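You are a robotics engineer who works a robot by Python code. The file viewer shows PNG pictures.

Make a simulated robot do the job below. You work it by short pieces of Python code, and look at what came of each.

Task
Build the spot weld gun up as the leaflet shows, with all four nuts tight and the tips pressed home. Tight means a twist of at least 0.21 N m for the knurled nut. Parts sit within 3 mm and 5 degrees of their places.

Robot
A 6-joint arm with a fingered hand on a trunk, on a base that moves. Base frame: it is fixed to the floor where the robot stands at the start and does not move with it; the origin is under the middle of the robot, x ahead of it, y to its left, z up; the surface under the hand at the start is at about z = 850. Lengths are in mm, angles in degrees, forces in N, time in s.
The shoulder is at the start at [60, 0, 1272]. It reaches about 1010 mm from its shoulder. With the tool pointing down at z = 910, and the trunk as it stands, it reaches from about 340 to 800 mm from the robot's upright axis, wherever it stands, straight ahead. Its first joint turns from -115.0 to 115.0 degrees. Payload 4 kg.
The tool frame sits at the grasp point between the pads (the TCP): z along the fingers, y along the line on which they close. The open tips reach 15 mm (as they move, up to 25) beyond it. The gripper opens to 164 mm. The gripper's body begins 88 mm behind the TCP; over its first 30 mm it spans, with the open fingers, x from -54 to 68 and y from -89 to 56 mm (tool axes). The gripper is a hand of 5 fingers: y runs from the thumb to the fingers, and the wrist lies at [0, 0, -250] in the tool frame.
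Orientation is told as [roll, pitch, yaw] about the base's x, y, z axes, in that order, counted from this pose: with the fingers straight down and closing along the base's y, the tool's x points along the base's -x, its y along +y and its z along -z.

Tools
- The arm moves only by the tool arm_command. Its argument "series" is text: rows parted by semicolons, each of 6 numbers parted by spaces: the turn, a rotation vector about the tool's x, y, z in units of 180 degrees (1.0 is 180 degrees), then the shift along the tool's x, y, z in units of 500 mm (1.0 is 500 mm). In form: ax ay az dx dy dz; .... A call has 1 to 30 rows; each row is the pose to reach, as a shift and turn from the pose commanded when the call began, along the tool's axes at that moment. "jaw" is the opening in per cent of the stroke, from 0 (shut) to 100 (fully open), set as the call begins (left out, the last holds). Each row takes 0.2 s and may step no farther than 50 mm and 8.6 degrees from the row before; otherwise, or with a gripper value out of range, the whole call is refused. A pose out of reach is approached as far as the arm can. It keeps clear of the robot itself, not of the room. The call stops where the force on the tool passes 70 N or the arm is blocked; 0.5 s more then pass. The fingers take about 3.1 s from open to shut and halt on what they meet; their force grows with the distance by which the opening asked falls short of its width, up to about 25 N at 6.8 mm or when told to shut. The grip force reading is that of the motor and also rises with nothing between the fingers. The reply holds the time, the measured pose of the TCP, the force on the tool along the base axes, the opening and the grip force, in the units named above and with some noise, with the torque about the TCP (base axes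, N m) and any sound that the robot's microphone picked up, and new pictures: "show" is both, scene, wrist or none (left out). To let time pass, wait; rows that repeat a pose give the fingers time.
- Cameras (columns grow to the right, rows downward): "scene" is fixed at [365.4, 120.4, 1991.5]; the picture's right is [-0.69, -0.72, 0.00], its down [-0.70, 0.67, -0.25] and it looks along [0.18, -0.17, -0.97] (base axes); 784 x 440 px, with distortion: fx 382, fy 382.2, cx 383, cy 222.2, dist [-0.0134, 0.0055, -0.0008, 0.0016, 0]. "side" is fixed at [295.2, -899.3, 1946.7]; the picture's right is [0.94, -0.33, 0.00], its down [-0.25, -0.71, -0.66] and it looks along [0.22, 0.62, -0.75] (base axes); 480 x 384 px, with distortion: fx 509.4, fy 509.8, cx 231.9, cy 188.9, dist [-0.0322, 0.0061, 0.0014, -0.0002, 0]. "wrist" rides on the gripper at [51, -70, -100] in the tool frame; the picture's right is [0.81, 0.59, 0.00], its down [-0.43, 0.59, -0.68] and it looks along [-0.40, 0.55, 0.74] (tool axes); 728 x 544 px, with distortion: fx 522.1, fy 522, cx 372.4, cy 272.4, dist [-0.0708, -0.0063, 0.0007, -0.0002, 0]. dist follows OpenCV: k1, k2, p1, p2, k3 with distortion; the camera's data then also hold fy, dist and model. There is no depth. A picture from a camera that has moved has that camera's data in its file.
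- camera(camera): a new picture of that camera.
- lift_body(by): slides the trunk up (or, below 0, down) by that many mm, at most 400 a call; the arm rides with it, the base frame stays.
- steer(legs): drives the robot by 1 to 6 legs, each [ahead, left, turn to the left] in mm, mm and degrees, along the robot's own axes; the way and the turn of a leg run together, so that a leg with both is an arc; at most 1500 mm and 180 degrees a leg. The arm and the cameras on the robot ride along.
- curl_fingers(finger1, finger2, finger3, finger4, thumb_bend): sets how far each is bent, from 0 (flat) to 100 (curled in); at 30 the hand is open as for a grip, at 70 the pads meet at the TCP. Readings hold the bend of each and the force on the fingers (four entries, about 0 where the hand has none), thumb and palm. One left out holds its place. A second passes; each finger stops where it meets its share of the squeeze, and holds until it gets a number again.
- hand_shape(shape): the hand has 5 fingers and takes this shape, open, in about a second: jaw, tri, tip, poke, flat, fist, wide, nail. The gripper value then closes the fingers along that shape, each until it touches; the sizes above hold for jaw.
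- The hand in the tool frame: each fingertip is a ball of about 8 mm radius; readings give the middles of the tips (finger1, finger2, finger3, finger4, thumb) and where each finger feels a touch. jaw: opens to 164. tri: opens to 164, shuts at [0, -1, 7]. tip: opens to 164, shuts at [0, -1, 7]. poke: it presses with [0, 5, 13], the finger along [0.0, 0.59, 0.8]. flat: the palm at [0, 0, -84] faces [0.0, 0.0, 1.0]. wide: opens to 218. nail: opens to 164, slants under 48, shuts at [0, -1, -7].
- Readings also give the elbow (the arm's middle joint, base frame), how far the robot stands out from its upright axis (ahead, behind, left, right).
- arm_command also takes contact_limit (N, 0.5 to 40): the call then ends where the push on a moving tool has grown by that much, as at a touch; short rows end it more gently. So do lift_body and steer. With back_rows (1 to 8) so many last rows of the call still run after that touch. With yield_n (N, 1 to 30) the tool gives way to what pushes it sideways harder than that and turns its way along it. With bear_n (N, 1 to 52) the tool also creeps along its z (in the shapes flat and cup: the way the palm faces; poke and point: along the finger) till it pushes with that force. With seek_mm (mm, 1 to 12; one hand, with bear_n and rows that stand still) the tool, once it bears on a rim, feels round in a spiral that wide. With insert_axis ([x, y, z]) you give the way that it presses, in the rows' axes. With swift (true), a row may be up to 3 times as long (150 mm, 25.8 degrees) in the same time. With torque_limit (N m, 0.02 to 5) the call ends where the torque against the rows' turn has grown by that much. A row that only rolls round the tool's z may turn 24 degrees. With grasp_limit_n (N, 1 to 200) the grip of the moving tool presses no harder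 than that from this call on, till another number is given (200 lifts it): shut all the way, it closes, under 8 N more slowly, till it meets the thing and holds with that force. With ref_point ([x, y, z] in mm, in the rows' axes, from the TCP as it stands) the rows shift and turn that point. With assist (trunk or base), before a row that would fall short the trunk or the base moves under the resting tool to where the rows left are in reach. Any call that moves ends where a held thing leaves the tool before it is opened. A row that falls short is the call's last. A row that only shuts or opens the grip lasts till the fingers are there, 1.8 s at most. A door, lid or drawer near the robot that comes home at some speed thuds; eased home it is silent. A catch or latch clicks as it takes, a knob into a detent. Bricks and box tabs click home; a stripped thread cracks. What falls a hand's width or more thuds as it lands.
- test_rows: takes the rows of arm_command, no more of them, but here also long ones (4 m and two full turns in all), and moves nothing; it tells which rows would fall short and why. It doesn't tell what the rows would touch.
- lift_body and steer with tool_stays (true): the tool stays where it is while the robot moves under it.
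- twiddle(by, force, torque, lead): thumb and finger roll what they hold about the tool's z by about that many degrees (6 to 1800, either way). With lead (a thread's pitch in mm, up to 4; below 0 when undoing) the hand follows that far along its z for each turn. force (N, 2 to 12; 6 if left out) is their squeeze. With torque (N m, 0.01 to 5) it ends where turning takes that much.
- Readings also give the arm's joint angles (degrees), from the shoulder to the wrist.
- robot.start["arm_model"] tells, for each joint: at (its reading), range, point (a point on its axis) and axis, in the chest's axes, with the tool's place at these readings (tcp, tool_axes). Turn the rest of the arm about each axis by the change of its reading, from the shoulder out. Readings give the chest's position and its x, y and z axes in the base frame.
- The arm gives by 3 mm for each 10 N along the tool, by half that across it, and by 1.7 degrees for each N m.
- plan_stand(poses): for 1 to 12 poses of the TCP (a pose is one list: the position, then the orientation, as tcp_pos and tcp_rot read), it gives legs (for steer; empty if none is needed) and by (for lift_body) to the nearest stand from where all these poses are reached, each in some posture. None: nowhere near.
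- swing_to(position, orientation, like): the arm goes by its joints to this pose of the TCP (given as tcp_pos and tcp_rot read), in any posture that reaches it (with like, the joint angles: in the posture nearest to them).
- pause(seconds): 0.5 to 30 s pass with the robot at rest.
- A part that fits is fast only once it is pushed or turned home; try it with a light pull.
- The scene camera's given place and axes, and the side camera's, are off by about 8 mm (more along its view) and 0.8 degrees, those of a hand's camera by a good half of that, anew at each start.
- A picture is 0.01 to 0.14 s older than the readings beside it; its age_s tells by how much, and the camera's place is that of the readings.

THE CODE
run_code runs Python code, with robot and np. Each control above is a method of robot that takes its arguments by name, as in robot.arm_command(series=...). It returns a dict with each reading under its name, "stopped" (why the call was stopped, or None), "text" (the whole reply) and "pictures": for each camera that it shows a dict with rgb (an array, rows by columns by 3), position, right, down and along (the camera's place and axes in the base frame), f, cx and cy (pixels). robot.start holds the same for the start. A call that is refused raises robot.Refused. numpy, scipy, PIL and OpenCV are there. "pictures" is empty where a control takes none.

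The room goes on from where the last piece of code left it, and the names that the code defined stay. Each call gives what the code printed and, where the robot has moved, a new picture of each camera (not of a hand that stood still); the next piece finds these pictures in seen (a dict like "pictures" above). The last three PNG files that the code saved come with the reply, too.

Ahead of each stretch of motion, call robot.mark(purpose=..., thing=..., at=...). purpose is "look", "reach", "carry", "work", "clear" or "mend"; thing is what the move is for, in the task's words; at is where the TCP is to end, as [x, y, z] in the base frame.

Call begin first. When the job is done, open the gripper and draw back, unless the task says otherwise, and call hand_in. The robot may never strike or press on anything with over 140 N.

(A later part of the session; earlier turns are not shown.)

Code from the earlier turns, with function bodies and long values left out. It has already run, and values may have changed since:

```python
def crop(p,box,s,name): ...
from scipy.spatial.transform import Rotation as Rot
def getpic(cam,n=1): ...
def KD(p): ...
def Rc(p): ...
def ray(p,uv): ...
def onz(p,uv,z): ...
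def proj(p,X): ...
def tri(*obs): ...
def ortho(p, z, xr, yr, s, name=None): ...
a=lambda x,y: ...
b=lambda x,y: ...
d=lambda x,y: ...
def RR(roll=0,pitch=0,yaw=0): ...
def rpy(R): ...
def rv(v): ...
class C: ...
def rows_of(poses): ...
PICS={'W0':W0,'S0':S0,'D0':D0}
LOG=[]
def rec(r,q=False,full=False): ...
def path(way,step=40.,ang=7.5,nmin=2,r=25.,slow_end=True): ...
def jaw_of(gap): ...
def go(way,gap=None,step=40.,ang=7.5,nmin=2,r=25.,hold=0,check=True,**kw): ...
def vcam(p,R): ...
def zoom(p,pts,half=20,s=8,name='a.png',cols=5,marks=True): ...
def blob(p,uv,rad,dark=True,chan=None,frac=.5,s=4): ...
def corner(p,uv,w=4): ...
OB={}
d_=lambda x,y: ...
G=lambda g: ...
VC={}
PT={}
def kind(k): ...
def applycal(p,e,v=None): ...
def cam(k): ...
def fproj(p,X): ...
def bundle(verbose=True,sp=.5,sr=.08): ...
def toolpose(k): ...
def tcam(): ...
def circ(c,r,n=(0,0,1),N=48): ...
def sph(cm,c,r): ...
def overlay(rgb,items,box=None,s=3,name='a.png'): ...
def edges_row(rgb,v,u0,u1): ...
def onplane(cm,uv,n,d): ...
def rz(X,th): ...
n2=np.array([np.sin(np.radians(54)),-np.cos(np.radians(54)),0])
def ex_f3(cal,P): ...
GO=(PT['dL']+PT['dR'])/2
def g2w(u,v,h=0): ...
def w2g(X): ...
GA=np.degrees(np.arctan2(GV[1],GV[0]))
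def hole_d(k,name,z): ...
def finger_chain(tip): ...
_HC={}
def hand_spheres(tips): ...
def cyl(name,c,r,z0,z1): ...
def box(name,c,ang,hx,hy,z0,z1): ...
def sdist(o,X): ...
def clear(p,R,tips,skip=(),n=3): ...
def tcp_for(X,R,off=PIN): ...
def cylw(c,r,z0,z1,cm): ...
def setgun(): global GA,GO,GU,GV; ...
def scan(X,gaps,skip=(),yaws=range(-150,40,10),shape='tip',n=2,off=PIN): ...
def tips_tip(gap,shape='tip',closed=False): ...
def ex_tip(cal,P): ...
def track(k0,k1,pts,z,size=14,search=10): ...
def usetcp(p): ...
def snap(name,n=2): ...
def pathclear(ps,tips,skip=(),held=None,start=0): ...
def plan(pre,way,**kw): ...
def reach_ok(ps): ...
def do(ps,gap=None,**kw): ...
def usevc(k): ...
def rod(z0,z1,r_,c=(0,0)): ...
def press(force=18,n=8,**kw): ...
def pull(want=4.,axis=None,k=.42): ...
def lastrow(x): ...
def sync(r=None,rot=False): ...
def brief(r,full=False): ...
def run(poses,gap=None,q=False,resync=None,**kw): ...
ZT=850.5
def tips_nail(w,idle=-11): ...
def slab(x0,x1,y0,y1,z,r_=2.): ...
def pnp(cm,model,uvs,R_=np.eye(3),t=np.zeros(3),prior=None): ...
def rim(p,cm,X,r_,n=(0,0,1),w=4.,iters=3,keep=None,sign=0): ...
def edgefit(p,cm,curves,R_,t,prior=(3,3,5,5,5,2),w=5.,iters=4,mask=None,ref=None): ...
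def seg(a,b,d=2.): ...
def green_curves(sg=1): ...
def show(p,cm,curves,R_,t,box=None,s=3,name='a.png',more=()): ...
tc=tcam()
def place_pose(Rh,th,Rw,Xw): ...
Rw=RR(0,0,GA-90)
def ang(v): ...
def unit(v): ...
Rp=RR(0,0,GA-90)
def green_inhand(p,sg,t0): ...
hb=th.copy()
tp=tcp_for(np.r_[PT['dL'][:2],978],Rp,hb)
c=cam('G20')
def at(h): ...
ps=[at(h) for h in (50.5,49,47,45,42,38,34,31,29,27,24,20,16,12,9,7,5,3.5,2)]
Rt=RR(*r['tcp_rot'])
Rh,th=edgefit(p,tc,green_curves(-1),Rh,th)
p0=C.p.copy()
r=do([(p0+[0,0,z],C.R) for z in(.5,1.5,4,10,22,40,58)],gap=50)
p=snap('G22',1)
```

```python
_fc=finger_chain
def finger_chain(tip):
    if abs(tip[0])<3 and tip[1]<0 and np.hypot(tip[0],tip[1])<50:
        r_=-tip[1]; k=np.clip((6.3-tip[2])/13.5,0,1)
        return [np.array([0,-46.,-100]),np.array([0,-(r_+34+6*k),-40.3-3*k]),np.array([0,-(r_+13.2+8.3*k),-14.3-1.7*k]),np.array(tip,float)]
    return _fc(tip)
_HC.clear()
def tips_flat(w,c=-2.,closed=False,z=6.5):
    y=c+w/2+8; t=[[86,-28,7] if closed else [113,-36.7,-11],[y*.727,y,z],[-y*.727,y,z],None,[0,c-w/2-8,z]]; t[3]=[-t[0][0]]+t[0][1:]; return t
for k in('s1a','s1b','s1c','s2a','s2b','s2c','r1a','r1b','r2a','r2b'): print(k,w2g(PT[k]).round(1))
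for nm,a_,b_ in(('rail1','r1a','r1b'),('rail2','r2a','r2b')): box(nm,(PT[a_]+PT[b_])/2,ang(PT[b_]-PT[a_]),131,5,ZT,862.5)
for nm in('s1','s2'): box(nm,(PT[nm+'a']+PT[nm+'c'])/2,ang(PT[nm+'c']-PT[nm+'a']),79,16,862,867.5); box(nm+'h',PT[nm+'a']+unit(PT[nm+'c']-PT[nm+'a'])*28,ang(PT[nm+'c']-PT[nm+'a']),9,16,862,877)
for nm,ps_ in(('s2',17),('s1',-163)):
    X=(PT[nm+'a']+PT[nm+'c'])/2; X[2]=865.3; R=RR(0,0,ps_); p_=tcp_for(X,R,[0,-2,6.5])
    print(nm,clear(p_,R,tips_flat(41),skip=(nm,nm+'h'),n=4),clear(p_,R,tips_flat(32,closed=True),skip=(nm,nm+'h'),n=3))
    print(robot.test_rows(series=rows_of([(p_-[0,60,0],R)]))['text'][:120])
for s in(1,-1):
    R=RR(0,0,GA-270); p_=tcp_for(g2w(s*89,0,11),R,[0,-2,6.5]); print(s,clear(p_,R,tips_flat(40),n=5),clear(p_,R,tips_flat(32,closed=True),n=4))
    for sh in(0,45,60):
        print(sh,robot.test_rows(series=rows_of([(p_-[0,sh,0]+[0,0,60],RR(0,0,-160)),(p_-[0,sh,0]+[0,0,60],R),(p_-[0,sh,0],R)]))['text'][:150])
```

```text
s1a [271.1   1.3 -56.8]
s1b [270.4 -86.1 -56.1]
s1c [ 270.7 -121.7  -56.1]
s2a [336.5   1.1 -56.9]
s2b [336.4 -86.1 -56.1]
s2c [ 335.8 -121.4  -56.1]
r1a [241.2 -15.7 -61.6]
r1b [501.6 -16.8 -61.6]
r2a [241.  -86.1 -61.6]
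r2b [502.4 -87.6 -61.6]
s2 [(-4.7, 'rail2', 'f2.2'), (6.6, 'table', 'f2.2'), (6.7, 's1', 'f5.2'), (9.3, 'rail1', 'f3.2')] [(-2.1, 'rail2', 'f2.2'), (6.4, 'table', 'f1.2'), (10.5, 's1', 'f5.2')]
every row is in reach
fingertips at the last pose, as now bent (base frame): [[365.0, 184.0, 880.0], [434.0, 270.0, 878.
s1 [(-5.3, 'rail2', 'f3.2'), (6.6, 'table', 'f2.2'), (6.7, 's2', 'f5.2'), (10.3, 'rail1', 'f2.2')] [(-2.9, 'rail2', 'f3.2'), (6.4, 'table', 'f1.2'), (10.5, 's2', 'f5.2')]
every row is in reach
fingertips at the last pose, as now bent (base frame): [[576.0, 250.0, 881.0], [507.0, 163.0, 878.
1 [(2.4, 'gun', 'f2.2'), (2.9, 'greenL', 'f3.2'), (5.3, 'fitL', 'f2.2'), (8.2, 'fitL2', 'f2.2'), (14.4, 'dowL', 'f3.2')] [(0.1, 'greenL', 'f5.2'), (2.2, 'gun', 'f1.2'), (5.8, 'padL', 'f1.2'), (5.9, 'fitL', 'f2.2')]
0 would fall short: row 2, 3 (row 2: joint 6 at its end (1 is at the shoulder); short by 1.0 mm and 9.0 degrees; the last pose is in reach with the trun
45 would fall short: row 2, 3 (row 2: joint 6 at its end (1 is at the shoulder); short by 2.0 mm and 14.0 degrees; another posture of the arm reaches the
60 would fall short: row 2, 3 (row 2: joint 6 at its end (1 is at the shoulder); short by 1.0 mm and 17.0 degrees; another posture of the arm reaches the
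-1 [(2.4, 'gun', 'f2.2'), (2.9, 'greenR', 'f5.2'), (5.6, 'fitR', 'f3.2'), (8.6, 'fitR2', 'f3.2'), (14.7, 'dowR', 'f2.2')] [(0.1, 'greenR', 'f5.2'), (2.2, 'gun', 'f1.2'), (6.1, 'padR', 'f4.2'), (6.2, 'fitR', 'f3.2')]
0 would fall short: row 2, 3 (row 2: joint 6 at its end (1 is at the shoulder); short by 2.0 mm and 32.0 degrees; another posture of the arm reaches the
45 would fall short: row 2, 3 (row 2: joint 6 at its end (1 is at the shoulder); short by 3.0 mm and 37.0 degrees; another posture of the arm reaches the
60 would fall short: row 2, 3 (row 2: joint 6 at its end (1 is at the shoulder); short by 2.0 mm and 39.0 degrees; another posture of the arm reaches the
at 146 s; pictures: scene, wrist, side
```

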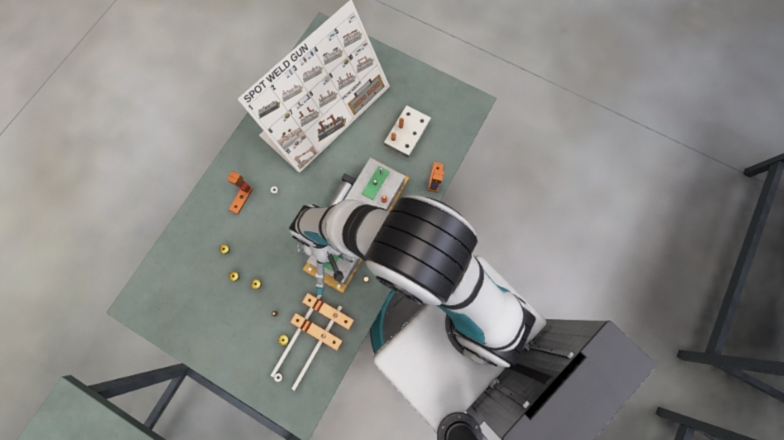

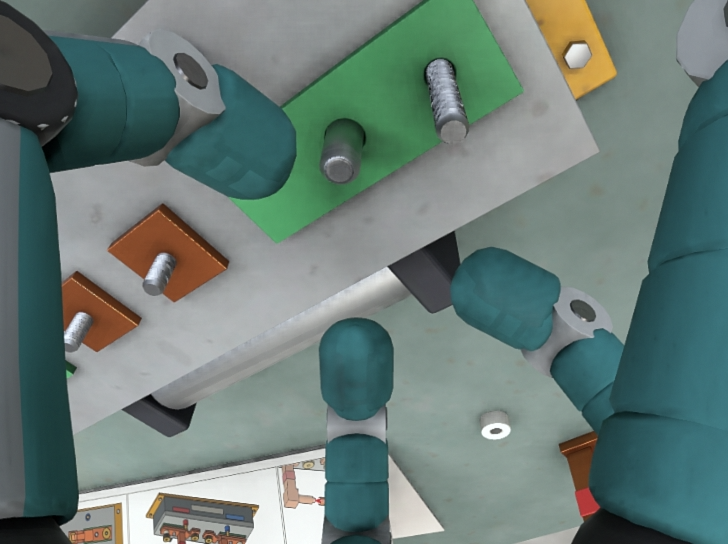

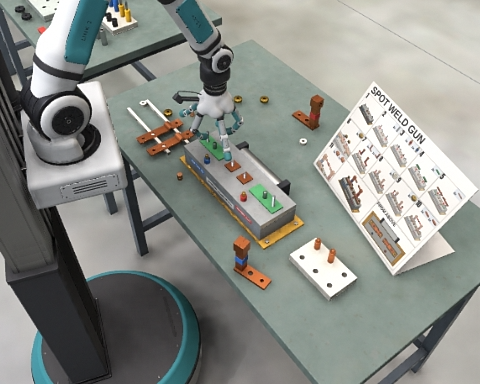

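```python
def rows_of(poses):
    out=[]; prev=np.zeros(3)
    for p,R in poses:
        a_=Rot.from_matrix(C.R.T@R).as_rotvec(); n=np.linalg.norm(a_)
        if n>1e-6:
            alt=a_*(1-2*np.pi/n)
            if np.linalg.norm(alt-prev)<np.linalg.norm(a_-prev): a_=alt
        prev=a_; d=C.R.T@(np.array(p,float)-C.p)/500
        out.append(' '.join('%.6f'%x for x in np.r_[a_/np.pi,d]))
    return '; '.join(out)
for s in(1,-1):
    R=RR(0,0,GA-270); p_=tcp_for(g2w(s*85,0,11),R,[0,-2,6.5])
    for sh in(0,25,45):
        print(s,sh,robot.test_rows(series=rows_of([(p_-[0,sh,0]+[0,0,60],RR(0,0,y_)) for y_ in(-120,-170,-210,GA-270)]+[(p_-[0,sh,0],R)]))['text'][:130].replace('\n',' '))
c0=cam('W0')
top=onz(c0,(553,272.5),862); print(w2g(top),[ (z,fproj(c0,[top[0],top[1],z]).round(1).tolist()) for z in(850.5,)])
for z in(860.5,862.5): t_=onz(c0,(553,272.5),z); print(z,fproj(c0,[t_[0],t_[1],850.5]),w2g(t_),w2g(onz(c0,(563,264.5),z)))
for nm,uv in(('endA1',(472,358)),('endA2',(497,371.5)),('hump1',(523,322)),('hump2',(549,335)),('hump3',(508,340)),('hump4',(525.5,353))): print(nm,w2g(onz(c0,uv,867)))
```

```text
1 0 every row is in reach fingertips at the last pose, as now bent (base frame): [[658.0, -9.0, 949.0], [571.0, 59.0, 947.0], [560.0, 
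1 25 every row is in reach fingertips at the last pose, as now bent (base frame): [[658.0, -34.0, 949.0], [571.0, 34.0, 947.0], [560.0,
1 45 every row is in reach fingertips at the last pose, as now bent (base frame): [[658.0, -54.0, 949.0], [571.0, 14.0, 947.0], [560.0,
-1 0 every row is in reach fingertips at the last pose, as now bent (base frame): [[709.0, -171.0, 949.0], [622.0, -103.0, 947.0], [611
-1 25 every row is in reach fingertips at the last pose, as now bent (base frame): [[709.0, -196.0, 949.0], [622.0, -128.0, 947.0], [611
-1 45 every row is in reach fingertips at the last pose, as now bent (base frame): [[709.0, -216.0, 949.0], [622.0, -148.0, 947.0], [611
[240.73 -81.28 -61.59] [(850.5, [[548.8, 261.6]])]
860.5 [[549.34 263.06]] [242.13 -80.61 -63.09] [241.92 -89.75 -63.09]
862.5 [[548.59 261.13]] [240.26 -81.5  -61.09] [240.06 -90.57 -61.09]
endA1 [256.1   16.53 -56.59]
endA2 [285.52  17.25 -56.59]
hump1 [257.13 -36.94 -56.59]
hump2 [284.84 -38.73 -56.59]
hump3 [263.25 -15.92 -56.59]
hump4 [286.53 -13.12 -56.59]
at 146 s; pictures: scene, wrist, side
```

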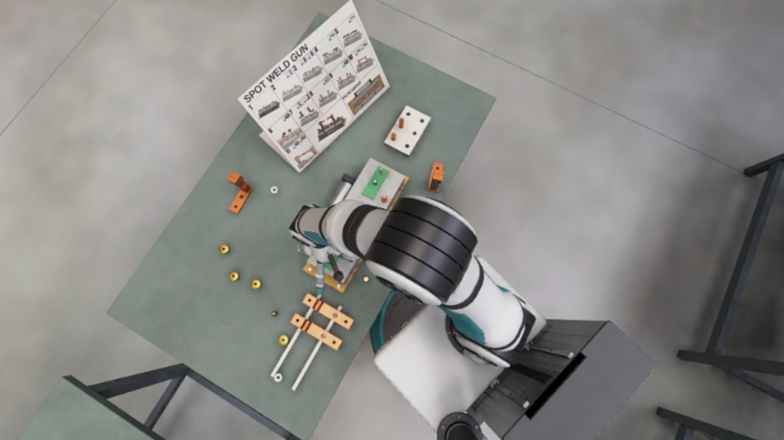

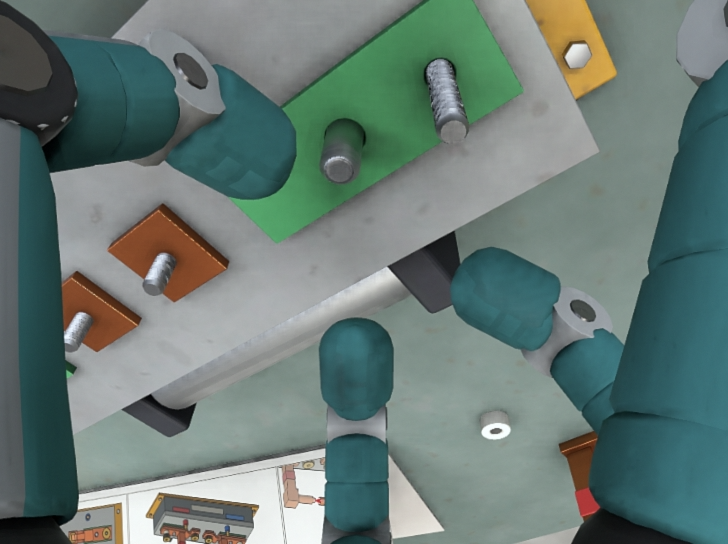

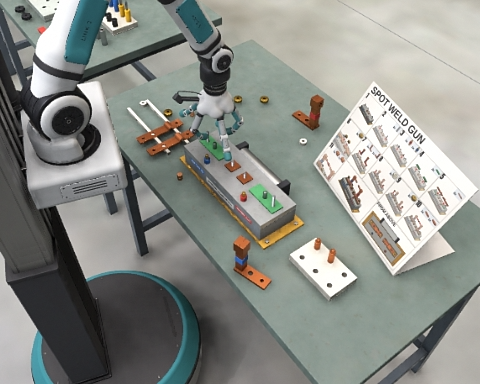

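```python
robot.mark(purpose='reach',thing='first copper strap',at=[466,310,872])
pb=np.array(C.last['tcp_pos']); hb_=C.last['robot x, y, heading'][2]; chb=np.array(C.last['chest axes'])
r=rec(robot.steer(legs=[[0,35,0]])); print(r['robot x, y, heading'],r['chest axes'])
dyaw=r['tcp_rot'][2]-LOG[-2]['tcp_rot'][2]; C.p=C.p+(np.array(r['tcp_pos'])-pb); C.R=rv([0,0,dyaw])@C.R; print(dyaw)
r=rec(robot.hand_shape(shape='tip'))
def strap_pt(nm,u): e_=unit((PT[nm+'c']-PT[nm+'a'])*[1,1,0]); return PT[nm+'b']+e_*(u-115),e_
X,es=strap_pt('s2',82.5); Rg=RR(0,0,ang(es)%360-180); print(rpy(Rg))
tp=tcp_for(np.r_[X[:2],925],Rg,[0,-2.8,0])
ps=plan([],[(C.p+[-20,40,25],RR(0,0,-50)),(tp+[10,-20,55],Rg),(tp,Rg)],r=40,step=42,ang=8)
print(len(ps),pathclear(ps,tips_tip(164)),pathclear(ps,tips_tip(44)))
r=do(ps,gap=44); print(r['fingertips']); p=snap('S1',2) if False else snap('ST1',2); crop(p,(0,0,728,544),2,'a.png')
```

```text
t=147.4 pos [587.8, 154.9, 981.6] rot [-2.3, -0.1, -72.5] F [0.9, -1.0, -0.1] T [0.02, -0.02, -0.03] gap 50.1 gf 0.1 ff [0.0, 0.0, 0.0, 0.0, 0.0, 0.0]
[151.2, 38.1, 0.2] [[1.0, 0.0, -0.0012], [0.0, 1.0, -0.0018], [0.0012, 0.0018, 1.0]]
0.09999999999999432
t=148.3 pos [587.6, 154.6, 983.7] rot [-2.3, -0.1, -72.6] F [-0.2, -0.1, 0.0] T [0.0, 0.0, 0.0] gap 152.8 gf 0.1 ff [0.0, 0.0, 0.0, 0.0, 0.0, 0.0]
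[ 0.    0.   17.55]
14 [(36.9, 's1h', 'f5.2', 13), (39.4, 'cylinder', 'f3.2', 0), (41.4, 'cstudL', 'f4.2', 0), (42.8, 's1', 'f5.2', 13)] [(6.6, 'studL', 'f5.2', 0), (34.6, 's2h', 'f3.2', 13), (36.9, 'dowL', 'f5.2', 0), (41.9, 's1h', 'f5.2', 13)]
t=151.7 pos [464.7, 313.4, 924.6] rot [-0.1, 0.1, 17.5] F [0.9, -0.3, -0.7] T [-0.02, -0.01, 0.02] gap 43.3 gf 0.1 ff [0.0, 0.0, 0.1, 0.0, 0.0, 0.0]
    miss [-1.5 -0.2 -0.4] [-0.1  0.1 -0.1]
[[108.7, -34.4, -6.9], [17.6, 24.1, 6.9], [-16.6, 24.8, 7.2], [-113.0, -37.0, -10.8], [-0.2, -30.2, 5.9]]
at 152 s; pictures: scene, wrist, side, a.png
```

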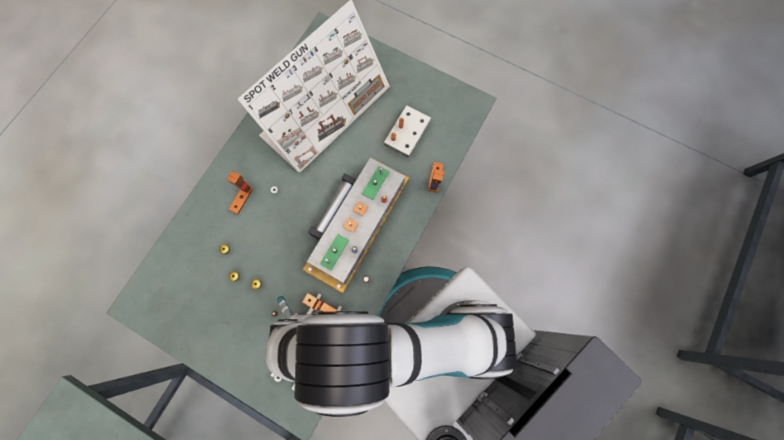

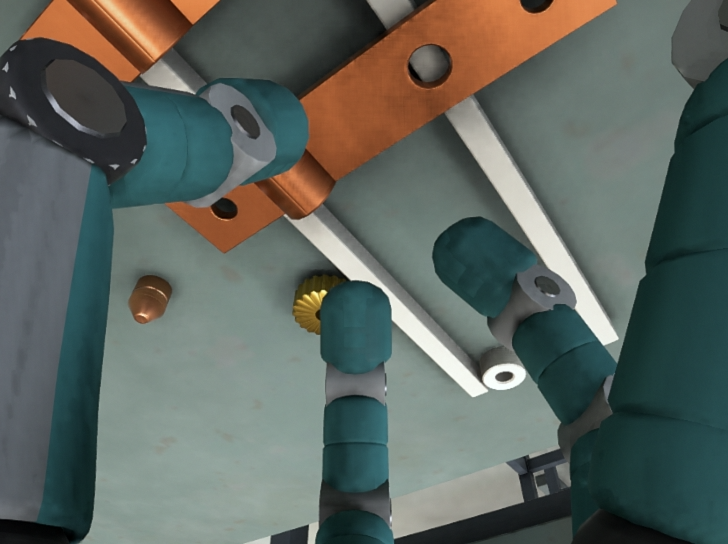

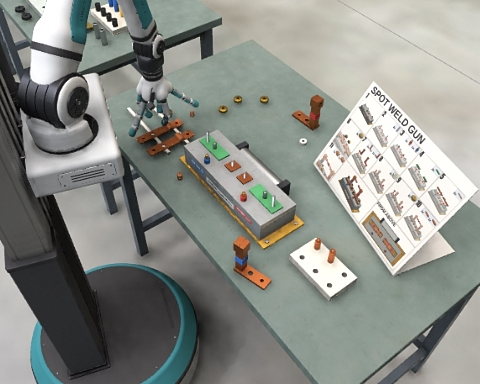

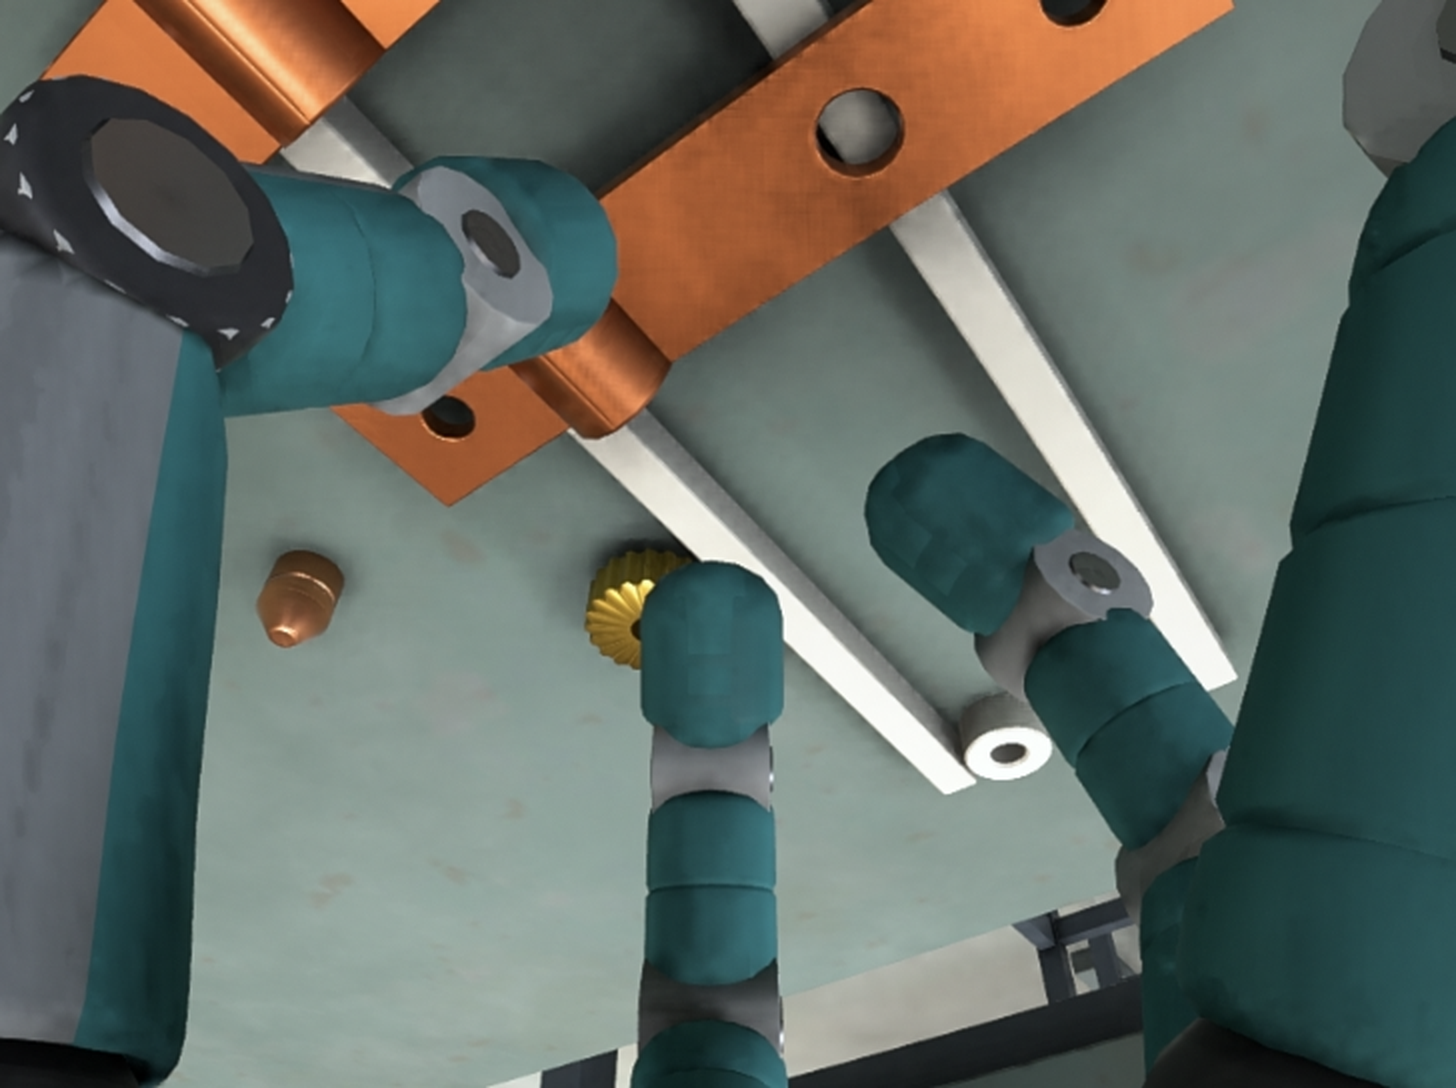

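```python
p=PICS['ST1']; c=cam('ST1')
hbu=rim(p,c,PT['s2b'],6.5,w=7,iters=4)[0]; hau=rim(p,c,PT['s2a'],4.7,w=7,iters=4)[0]
OB['ST1']={'s2b':hbu,'s2a':hau,'wash2':blob(p,(504.5,376.5),12,frac=.4)[0],'tipP':np.array([141.7,318.5])}
OB['S0'].update(s2b=np.array([323,335.5]),s2a=np.array([297.3,320]),wash2=np.array([277.7,377]),tipP=np.array([273.3,313.])); OB['W0'].update(s2a=np.array([551.8,383]),tipP=np.array([506.9,428.6]))
zoom(p,OB['ST1'],28,6,'a.png')
bundle(False,sp=.5,sr=.07); tc=tcam(); setgun(); c=cam('ST1'); print(VC['ST1'],{k:PT[k].round(1) for k in('s2a','s2b','wash2','tipP')})
zs=867.; b_=onz(c,hbu,zs); a_=onz(c,hau,zs); es=unit(b_-a_); ns=np.array([es[1],-es[0],0]); print(np.linalg.norm(b_-a_),ang(es))
for nm,uv,z in(('cornerA',(225,253),zs),('cornerC',(616.5,4),zs),('humpfoot',(336,181),zs),('humpfoot2',(285,214),zs),('r2a',(445,112.5),862.5),('r2b',(470,95.5),862.5),('r1a',(284.5,215),862.5),('r1b',(313,214),862.5),('edge',(350,74),zs)):
    X=onz(c,uv,z)-b_; print(nm,round(X@es,1),round(X@ns,1))
overlay(p['rgb'],[],(280,20,500,240),6,'b.png');
```

```text
cal {'w': array([0.15, 0.19, 0.32, 3.92, 2.98, 7.66]), 'S': array([-0.9 , -0.36, -0.19, -3.3 ,  8.37, -6.04]), 'D': array([-0.1 , -0.29, -0.27, -2.  , -0.1 , -4.37])} sd [0.07 0.09 0.05 0.29 0.34 0.48]
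[ 0.    0.    0.01 -0.24  0.09  0.01] {'s2a': array([520. , 326.4, 867. ]), 's2b': array([437. , 301.2, 865. ]), 'wash2': array([440.3, 468.5, 861.2]), 'tipP': array([581.1, 363.9, 870.2])}
87.05175980527854 -162.5997830666261
cornerA -102.4 14.8
cornerC 52.7 15.1
humpfoot -47.4 14.9
humpfoot2 -71.1 14.9
r2a -4.6 17.5
r2b 4.9 17.2
r1a -74.2 17.3
r1b -65.3 23.2
edge -20.5 -12.0
at 152 s; pictures: a.png, b.png
```

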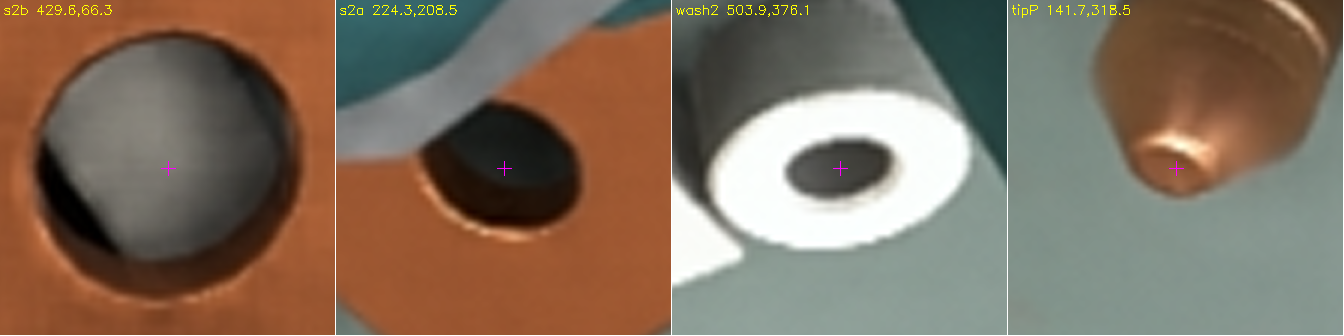

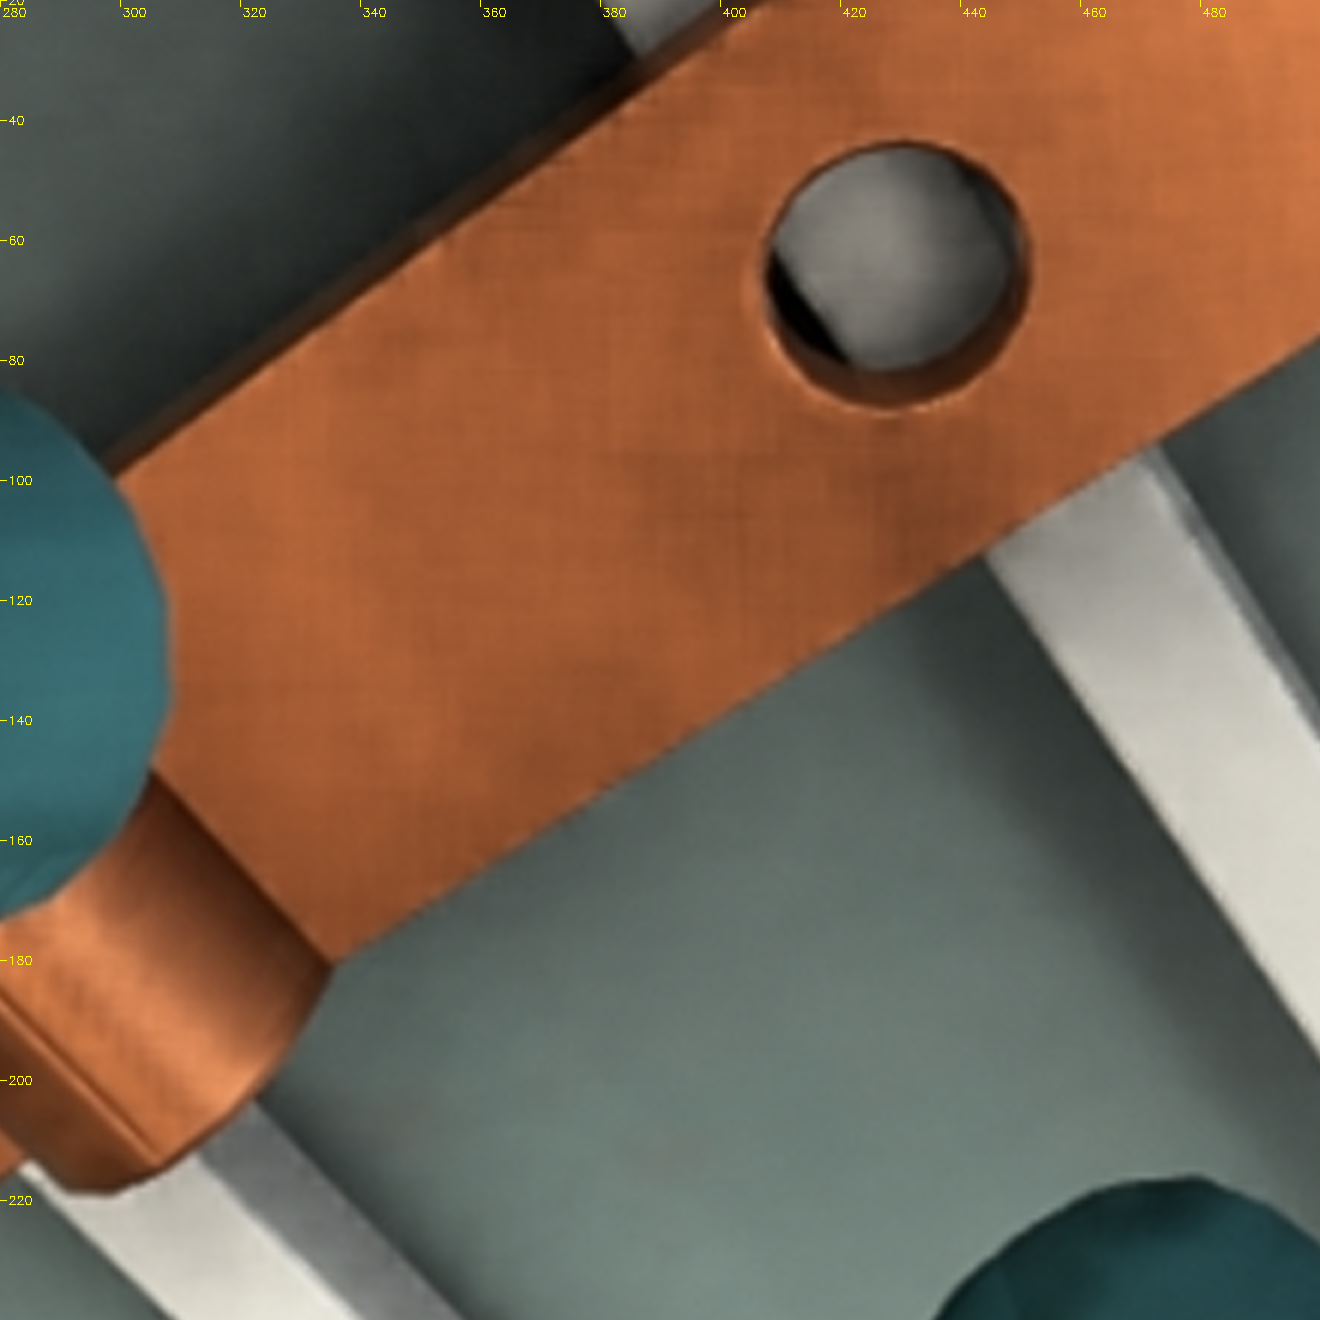

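```python
def strap_curves(sg=1):
    S_=np.array([sg,1,1]); cs=[]
    for y in(15,-15): cs+=[seg((-47,y,0),(53,y,0)),seg((-102.5,y,0),(-72,y,0))]
    cs+=[seg((53,-15,0),(53,15,0)),seg((-102.5,-15,0),(-102.5,15,0)),circ((0,0,0),6.6),circ((35,0,0),4.7),circ((-87,0,0),4.7)]
    return [c_*S_ for c_ in cs]
Rm,tm=edgefit(p,c,strap_curves(),RR(0,0,ang(es)+180),b_,prior=(.3,.3,3,3,3,1),w=4); print(rpy(Rm))
show(p,c,strap_curves(),Rm,tm,(150,0,640,280),3,'a.png')
Rg=RR(0,0,rpy(Rm)[2]); X=tm+Rm[:,0]*-31; tp=tcp_for(np.r_[X[:2],865.2],Rg,[0,-2.7,6.5]); print(tp)
r=go([(tp+[0,0,17],Rg)],step=14); p=snap('ST2',2); c=cam('ST2')
Rm2,tm2=edgefit(p,c,strap_curves(),Rm,tm,prior=(.3,.3,3,3,3,1),w=6); Rt=RR(*r['tcp_rot']); gp=Rt.T@(tm2+Rm2[:,0]*-31-r['tcp_pos']); print('grip point in tool',gp,rpy(Rm2))
```

```text
edgefit n 212 rot [-0.65 -0.76 -0.32] t [436.92 300.74 866.3 ] med 0.25 sd [0.65 0.25 0.16 0.08 0.2  0.55]
[-0.84 -0.54 17.08]
[465.76 312.42 871.7 ]
t=152.8 pos [465.7, 310.4, 889.6] rot [-0.1, 0.1, 16.9] F [0.6, -0.6, -0.8] T [-0.03, -0.01, -0.02] gap 43.3 gf 0.0 ff [0.0, 0.0, 0.1, 0.1, 0.0, 0.0]
    miss [-0.1 -2.   0.9] [-0.1  0.1 -0.2]
edgefit n 270 rot [0.01 0.25 0.07] t [437.89 299.35 867.  ] med 0.26 sd [0.22 0.12 0.08 0.06 0.09 0.18]
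grip point in tool [-1.21 -2.31 22.44] [-0.77 -0.3  17.16]
at 153 s; pictures: scene, wrist, side, a.png
```

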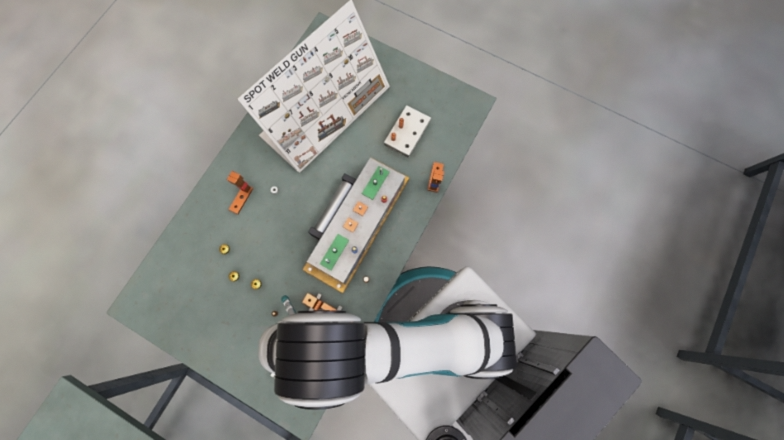

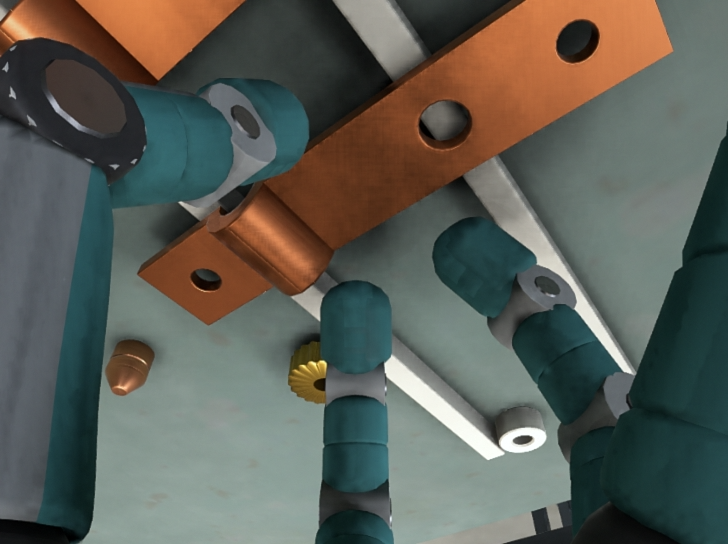

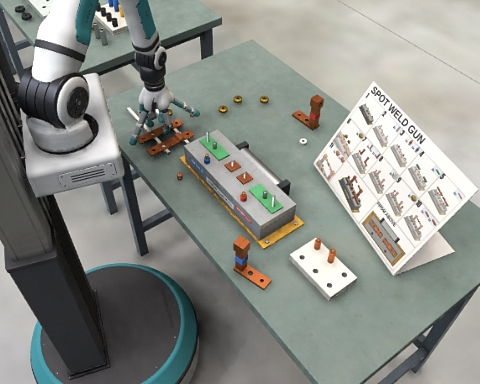

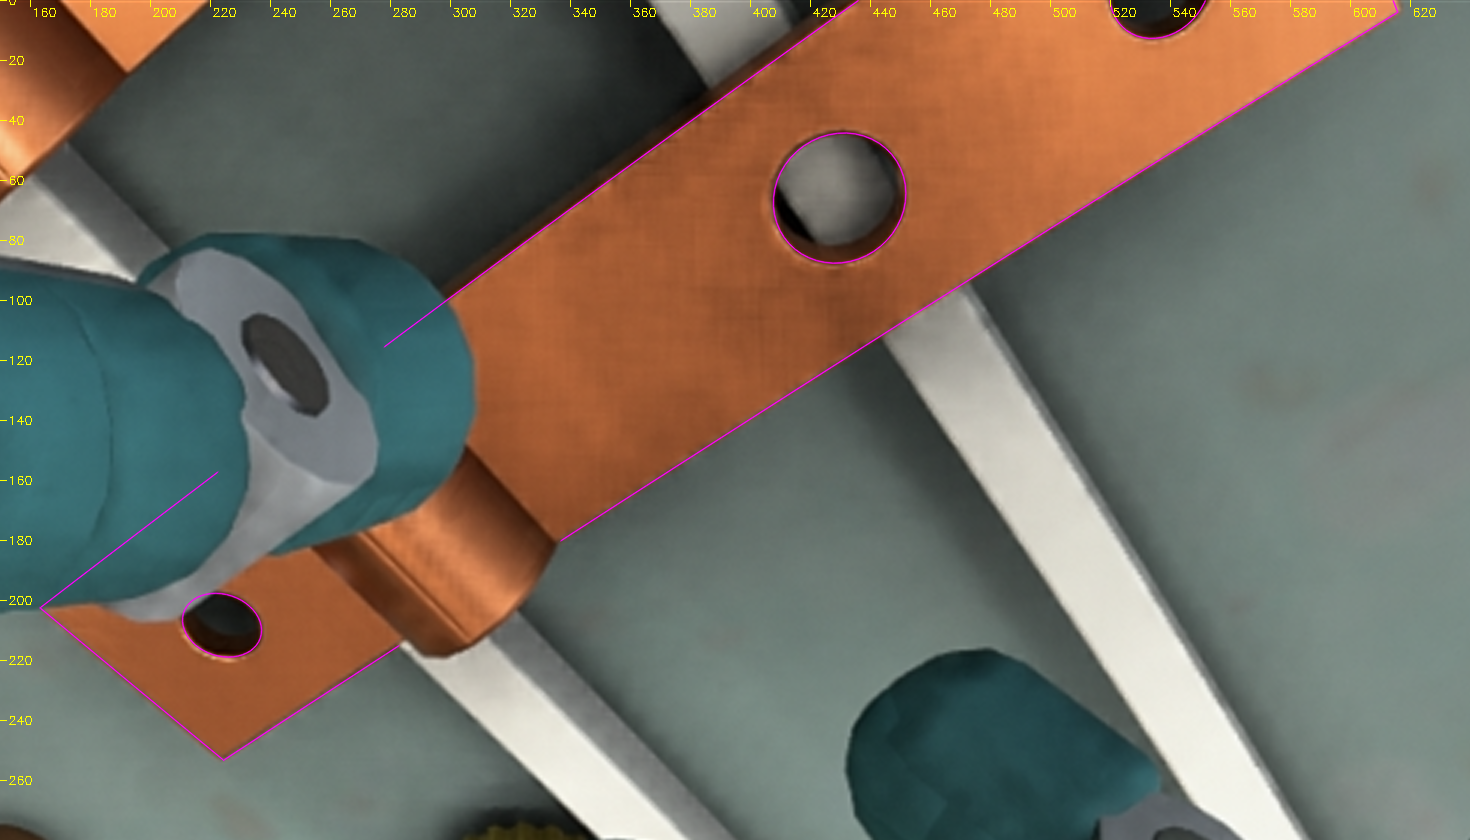

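```python
def rel(d): return C.p+C.R@np.array(d,float)
tp=rel([gp[0],gp[1]+2.7,gp[2]-4.7])
r=go([(tp,Rg)],step=6,contact_limit=4,resync=False); p=snap('ST3',1)
Rh,th=edgefit(p,tc,strap_curves(),np.eye(3),np.array([31,-2.7,4.7]),w=7,iters=5)
```

```text
t=154.0 pos [465.6, 311.9, 870.5] rot [-0.1, 0.1, 16.9] F [0.5, 0.0, 0.0] T [0.02, 0.02, 0.02] gap 43.3 gf 0.0 ff [0.0, 0.0, 0.0, 0.0, 0.1, 0.1]
    miss [-1.2 -0.3 -0.9] [-0.1  0.1 -0.2]
edgefit n 281 rot [ 0.41 -0.35 -0.26] t [30.81 -3.92  5.05] med 0.27 sd [0.25 0.11 0.08 0.06 0.09 0.16]
at 154 s; pictures: scene, wrist, side
```

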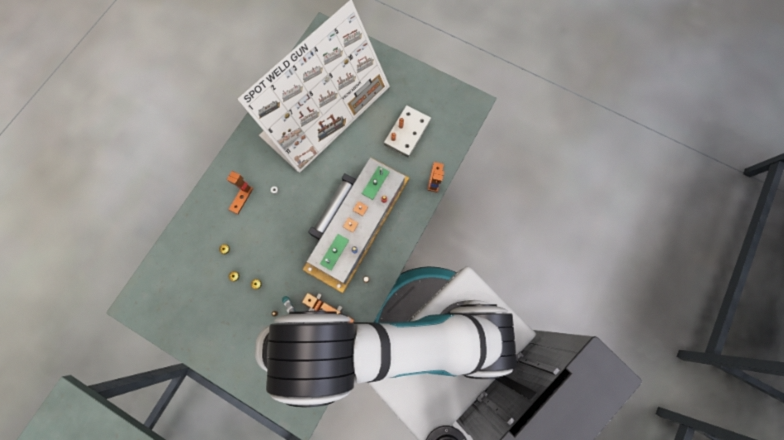

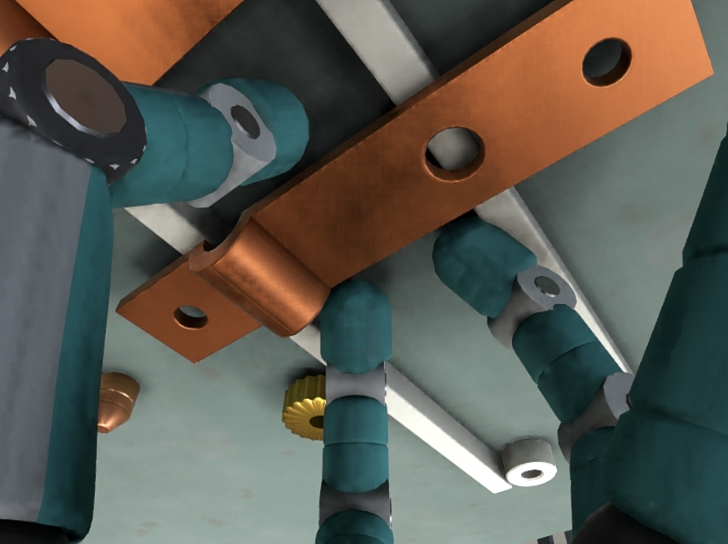

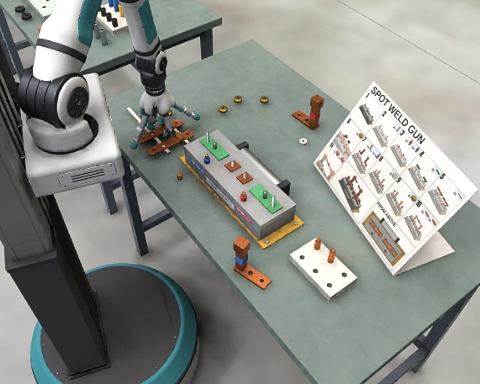

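```python
r=run([(C.p,C.R)],gap=0,grasp_limit_n=18); print(r['fingertips'])
assert 25<r['finger_gap']<40
p0=C.p.copy()
robot.mark(purpose='carry',thing='first copper strap',at=[641,-77,942])
r=do([(p0+[0,0,z],C.R) for z in(2,6,12,18)]); print(r['fingertips']); p=snap('ST4',2)
Rh,th=edgefit(p,tc,strap_curves(),Rh,th+[0,1,0],w=8,iters=5); show(p,tc,strap_curves(),Rh,th,None,2,'a.png')
```

```text
t=155.1 pos [465.5, 311.7, 870.4] rot [-0.1, 0.1, 16.9] F [-0.9, 0.1, -0.4] T [-0.02, 0.02, 0.0] gap 29.1 gf 18.0 ff [0.0, 5.4, 6.4, 0.0, 12.1, 0.0]
    mean force : [0.14, -0.06, 0.36]
    touch : [None, [11.2, 11.5, 5.8], [-10.3, 10.5, 5.9], None, [-0.3, -19.2, 6.1]]
    miss [-1.3 -0.5 -1. ] [-0.1  0.1 -0.2]
[[109.1, -35.6, -8.6], [11.2, 17.1, 5.9], [-10.5, 16.6, 6.2], [-110.6, -35.0, -8.7], [-0.2, -24.2, 7.0]]
t=156.4 pos [465.6, 312.7, 889.1] rot [-0.1, 0.1, 16.9] F [-0.3, 0.3, -1.3] T [-0.05, -0.04, 0.02] gap 28.6 gf 18.3 ff [0.0, 9.4, 9.5, 0.1, 18.8, 0.1]
    touch : [None, [11.5, 11.0, 6.2], [-9.9, 10.7, 6.3], None, [-0.5, -19.3, 5.8]]
    miss [-1.2  0.5 -0.3] [-0.1  0.1 -0.2]
[[89.4, -29.3, 5.0], [10.9, 16.0, 5.7], [-9.9, 16.3, 5.9], [-100.0, -32.7, -0.4], [-0.2, -24.2, 7.0]]
edgefit n 242 rot [-0.32 -0.25 -0.06] t [30.92 -4.63  4.5 ] med 0.32 sd [0.32 0.15 0.11 0.06 0.11 0.2 ]
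at 156 s; pictures: scene, wrist, side, a.png
```

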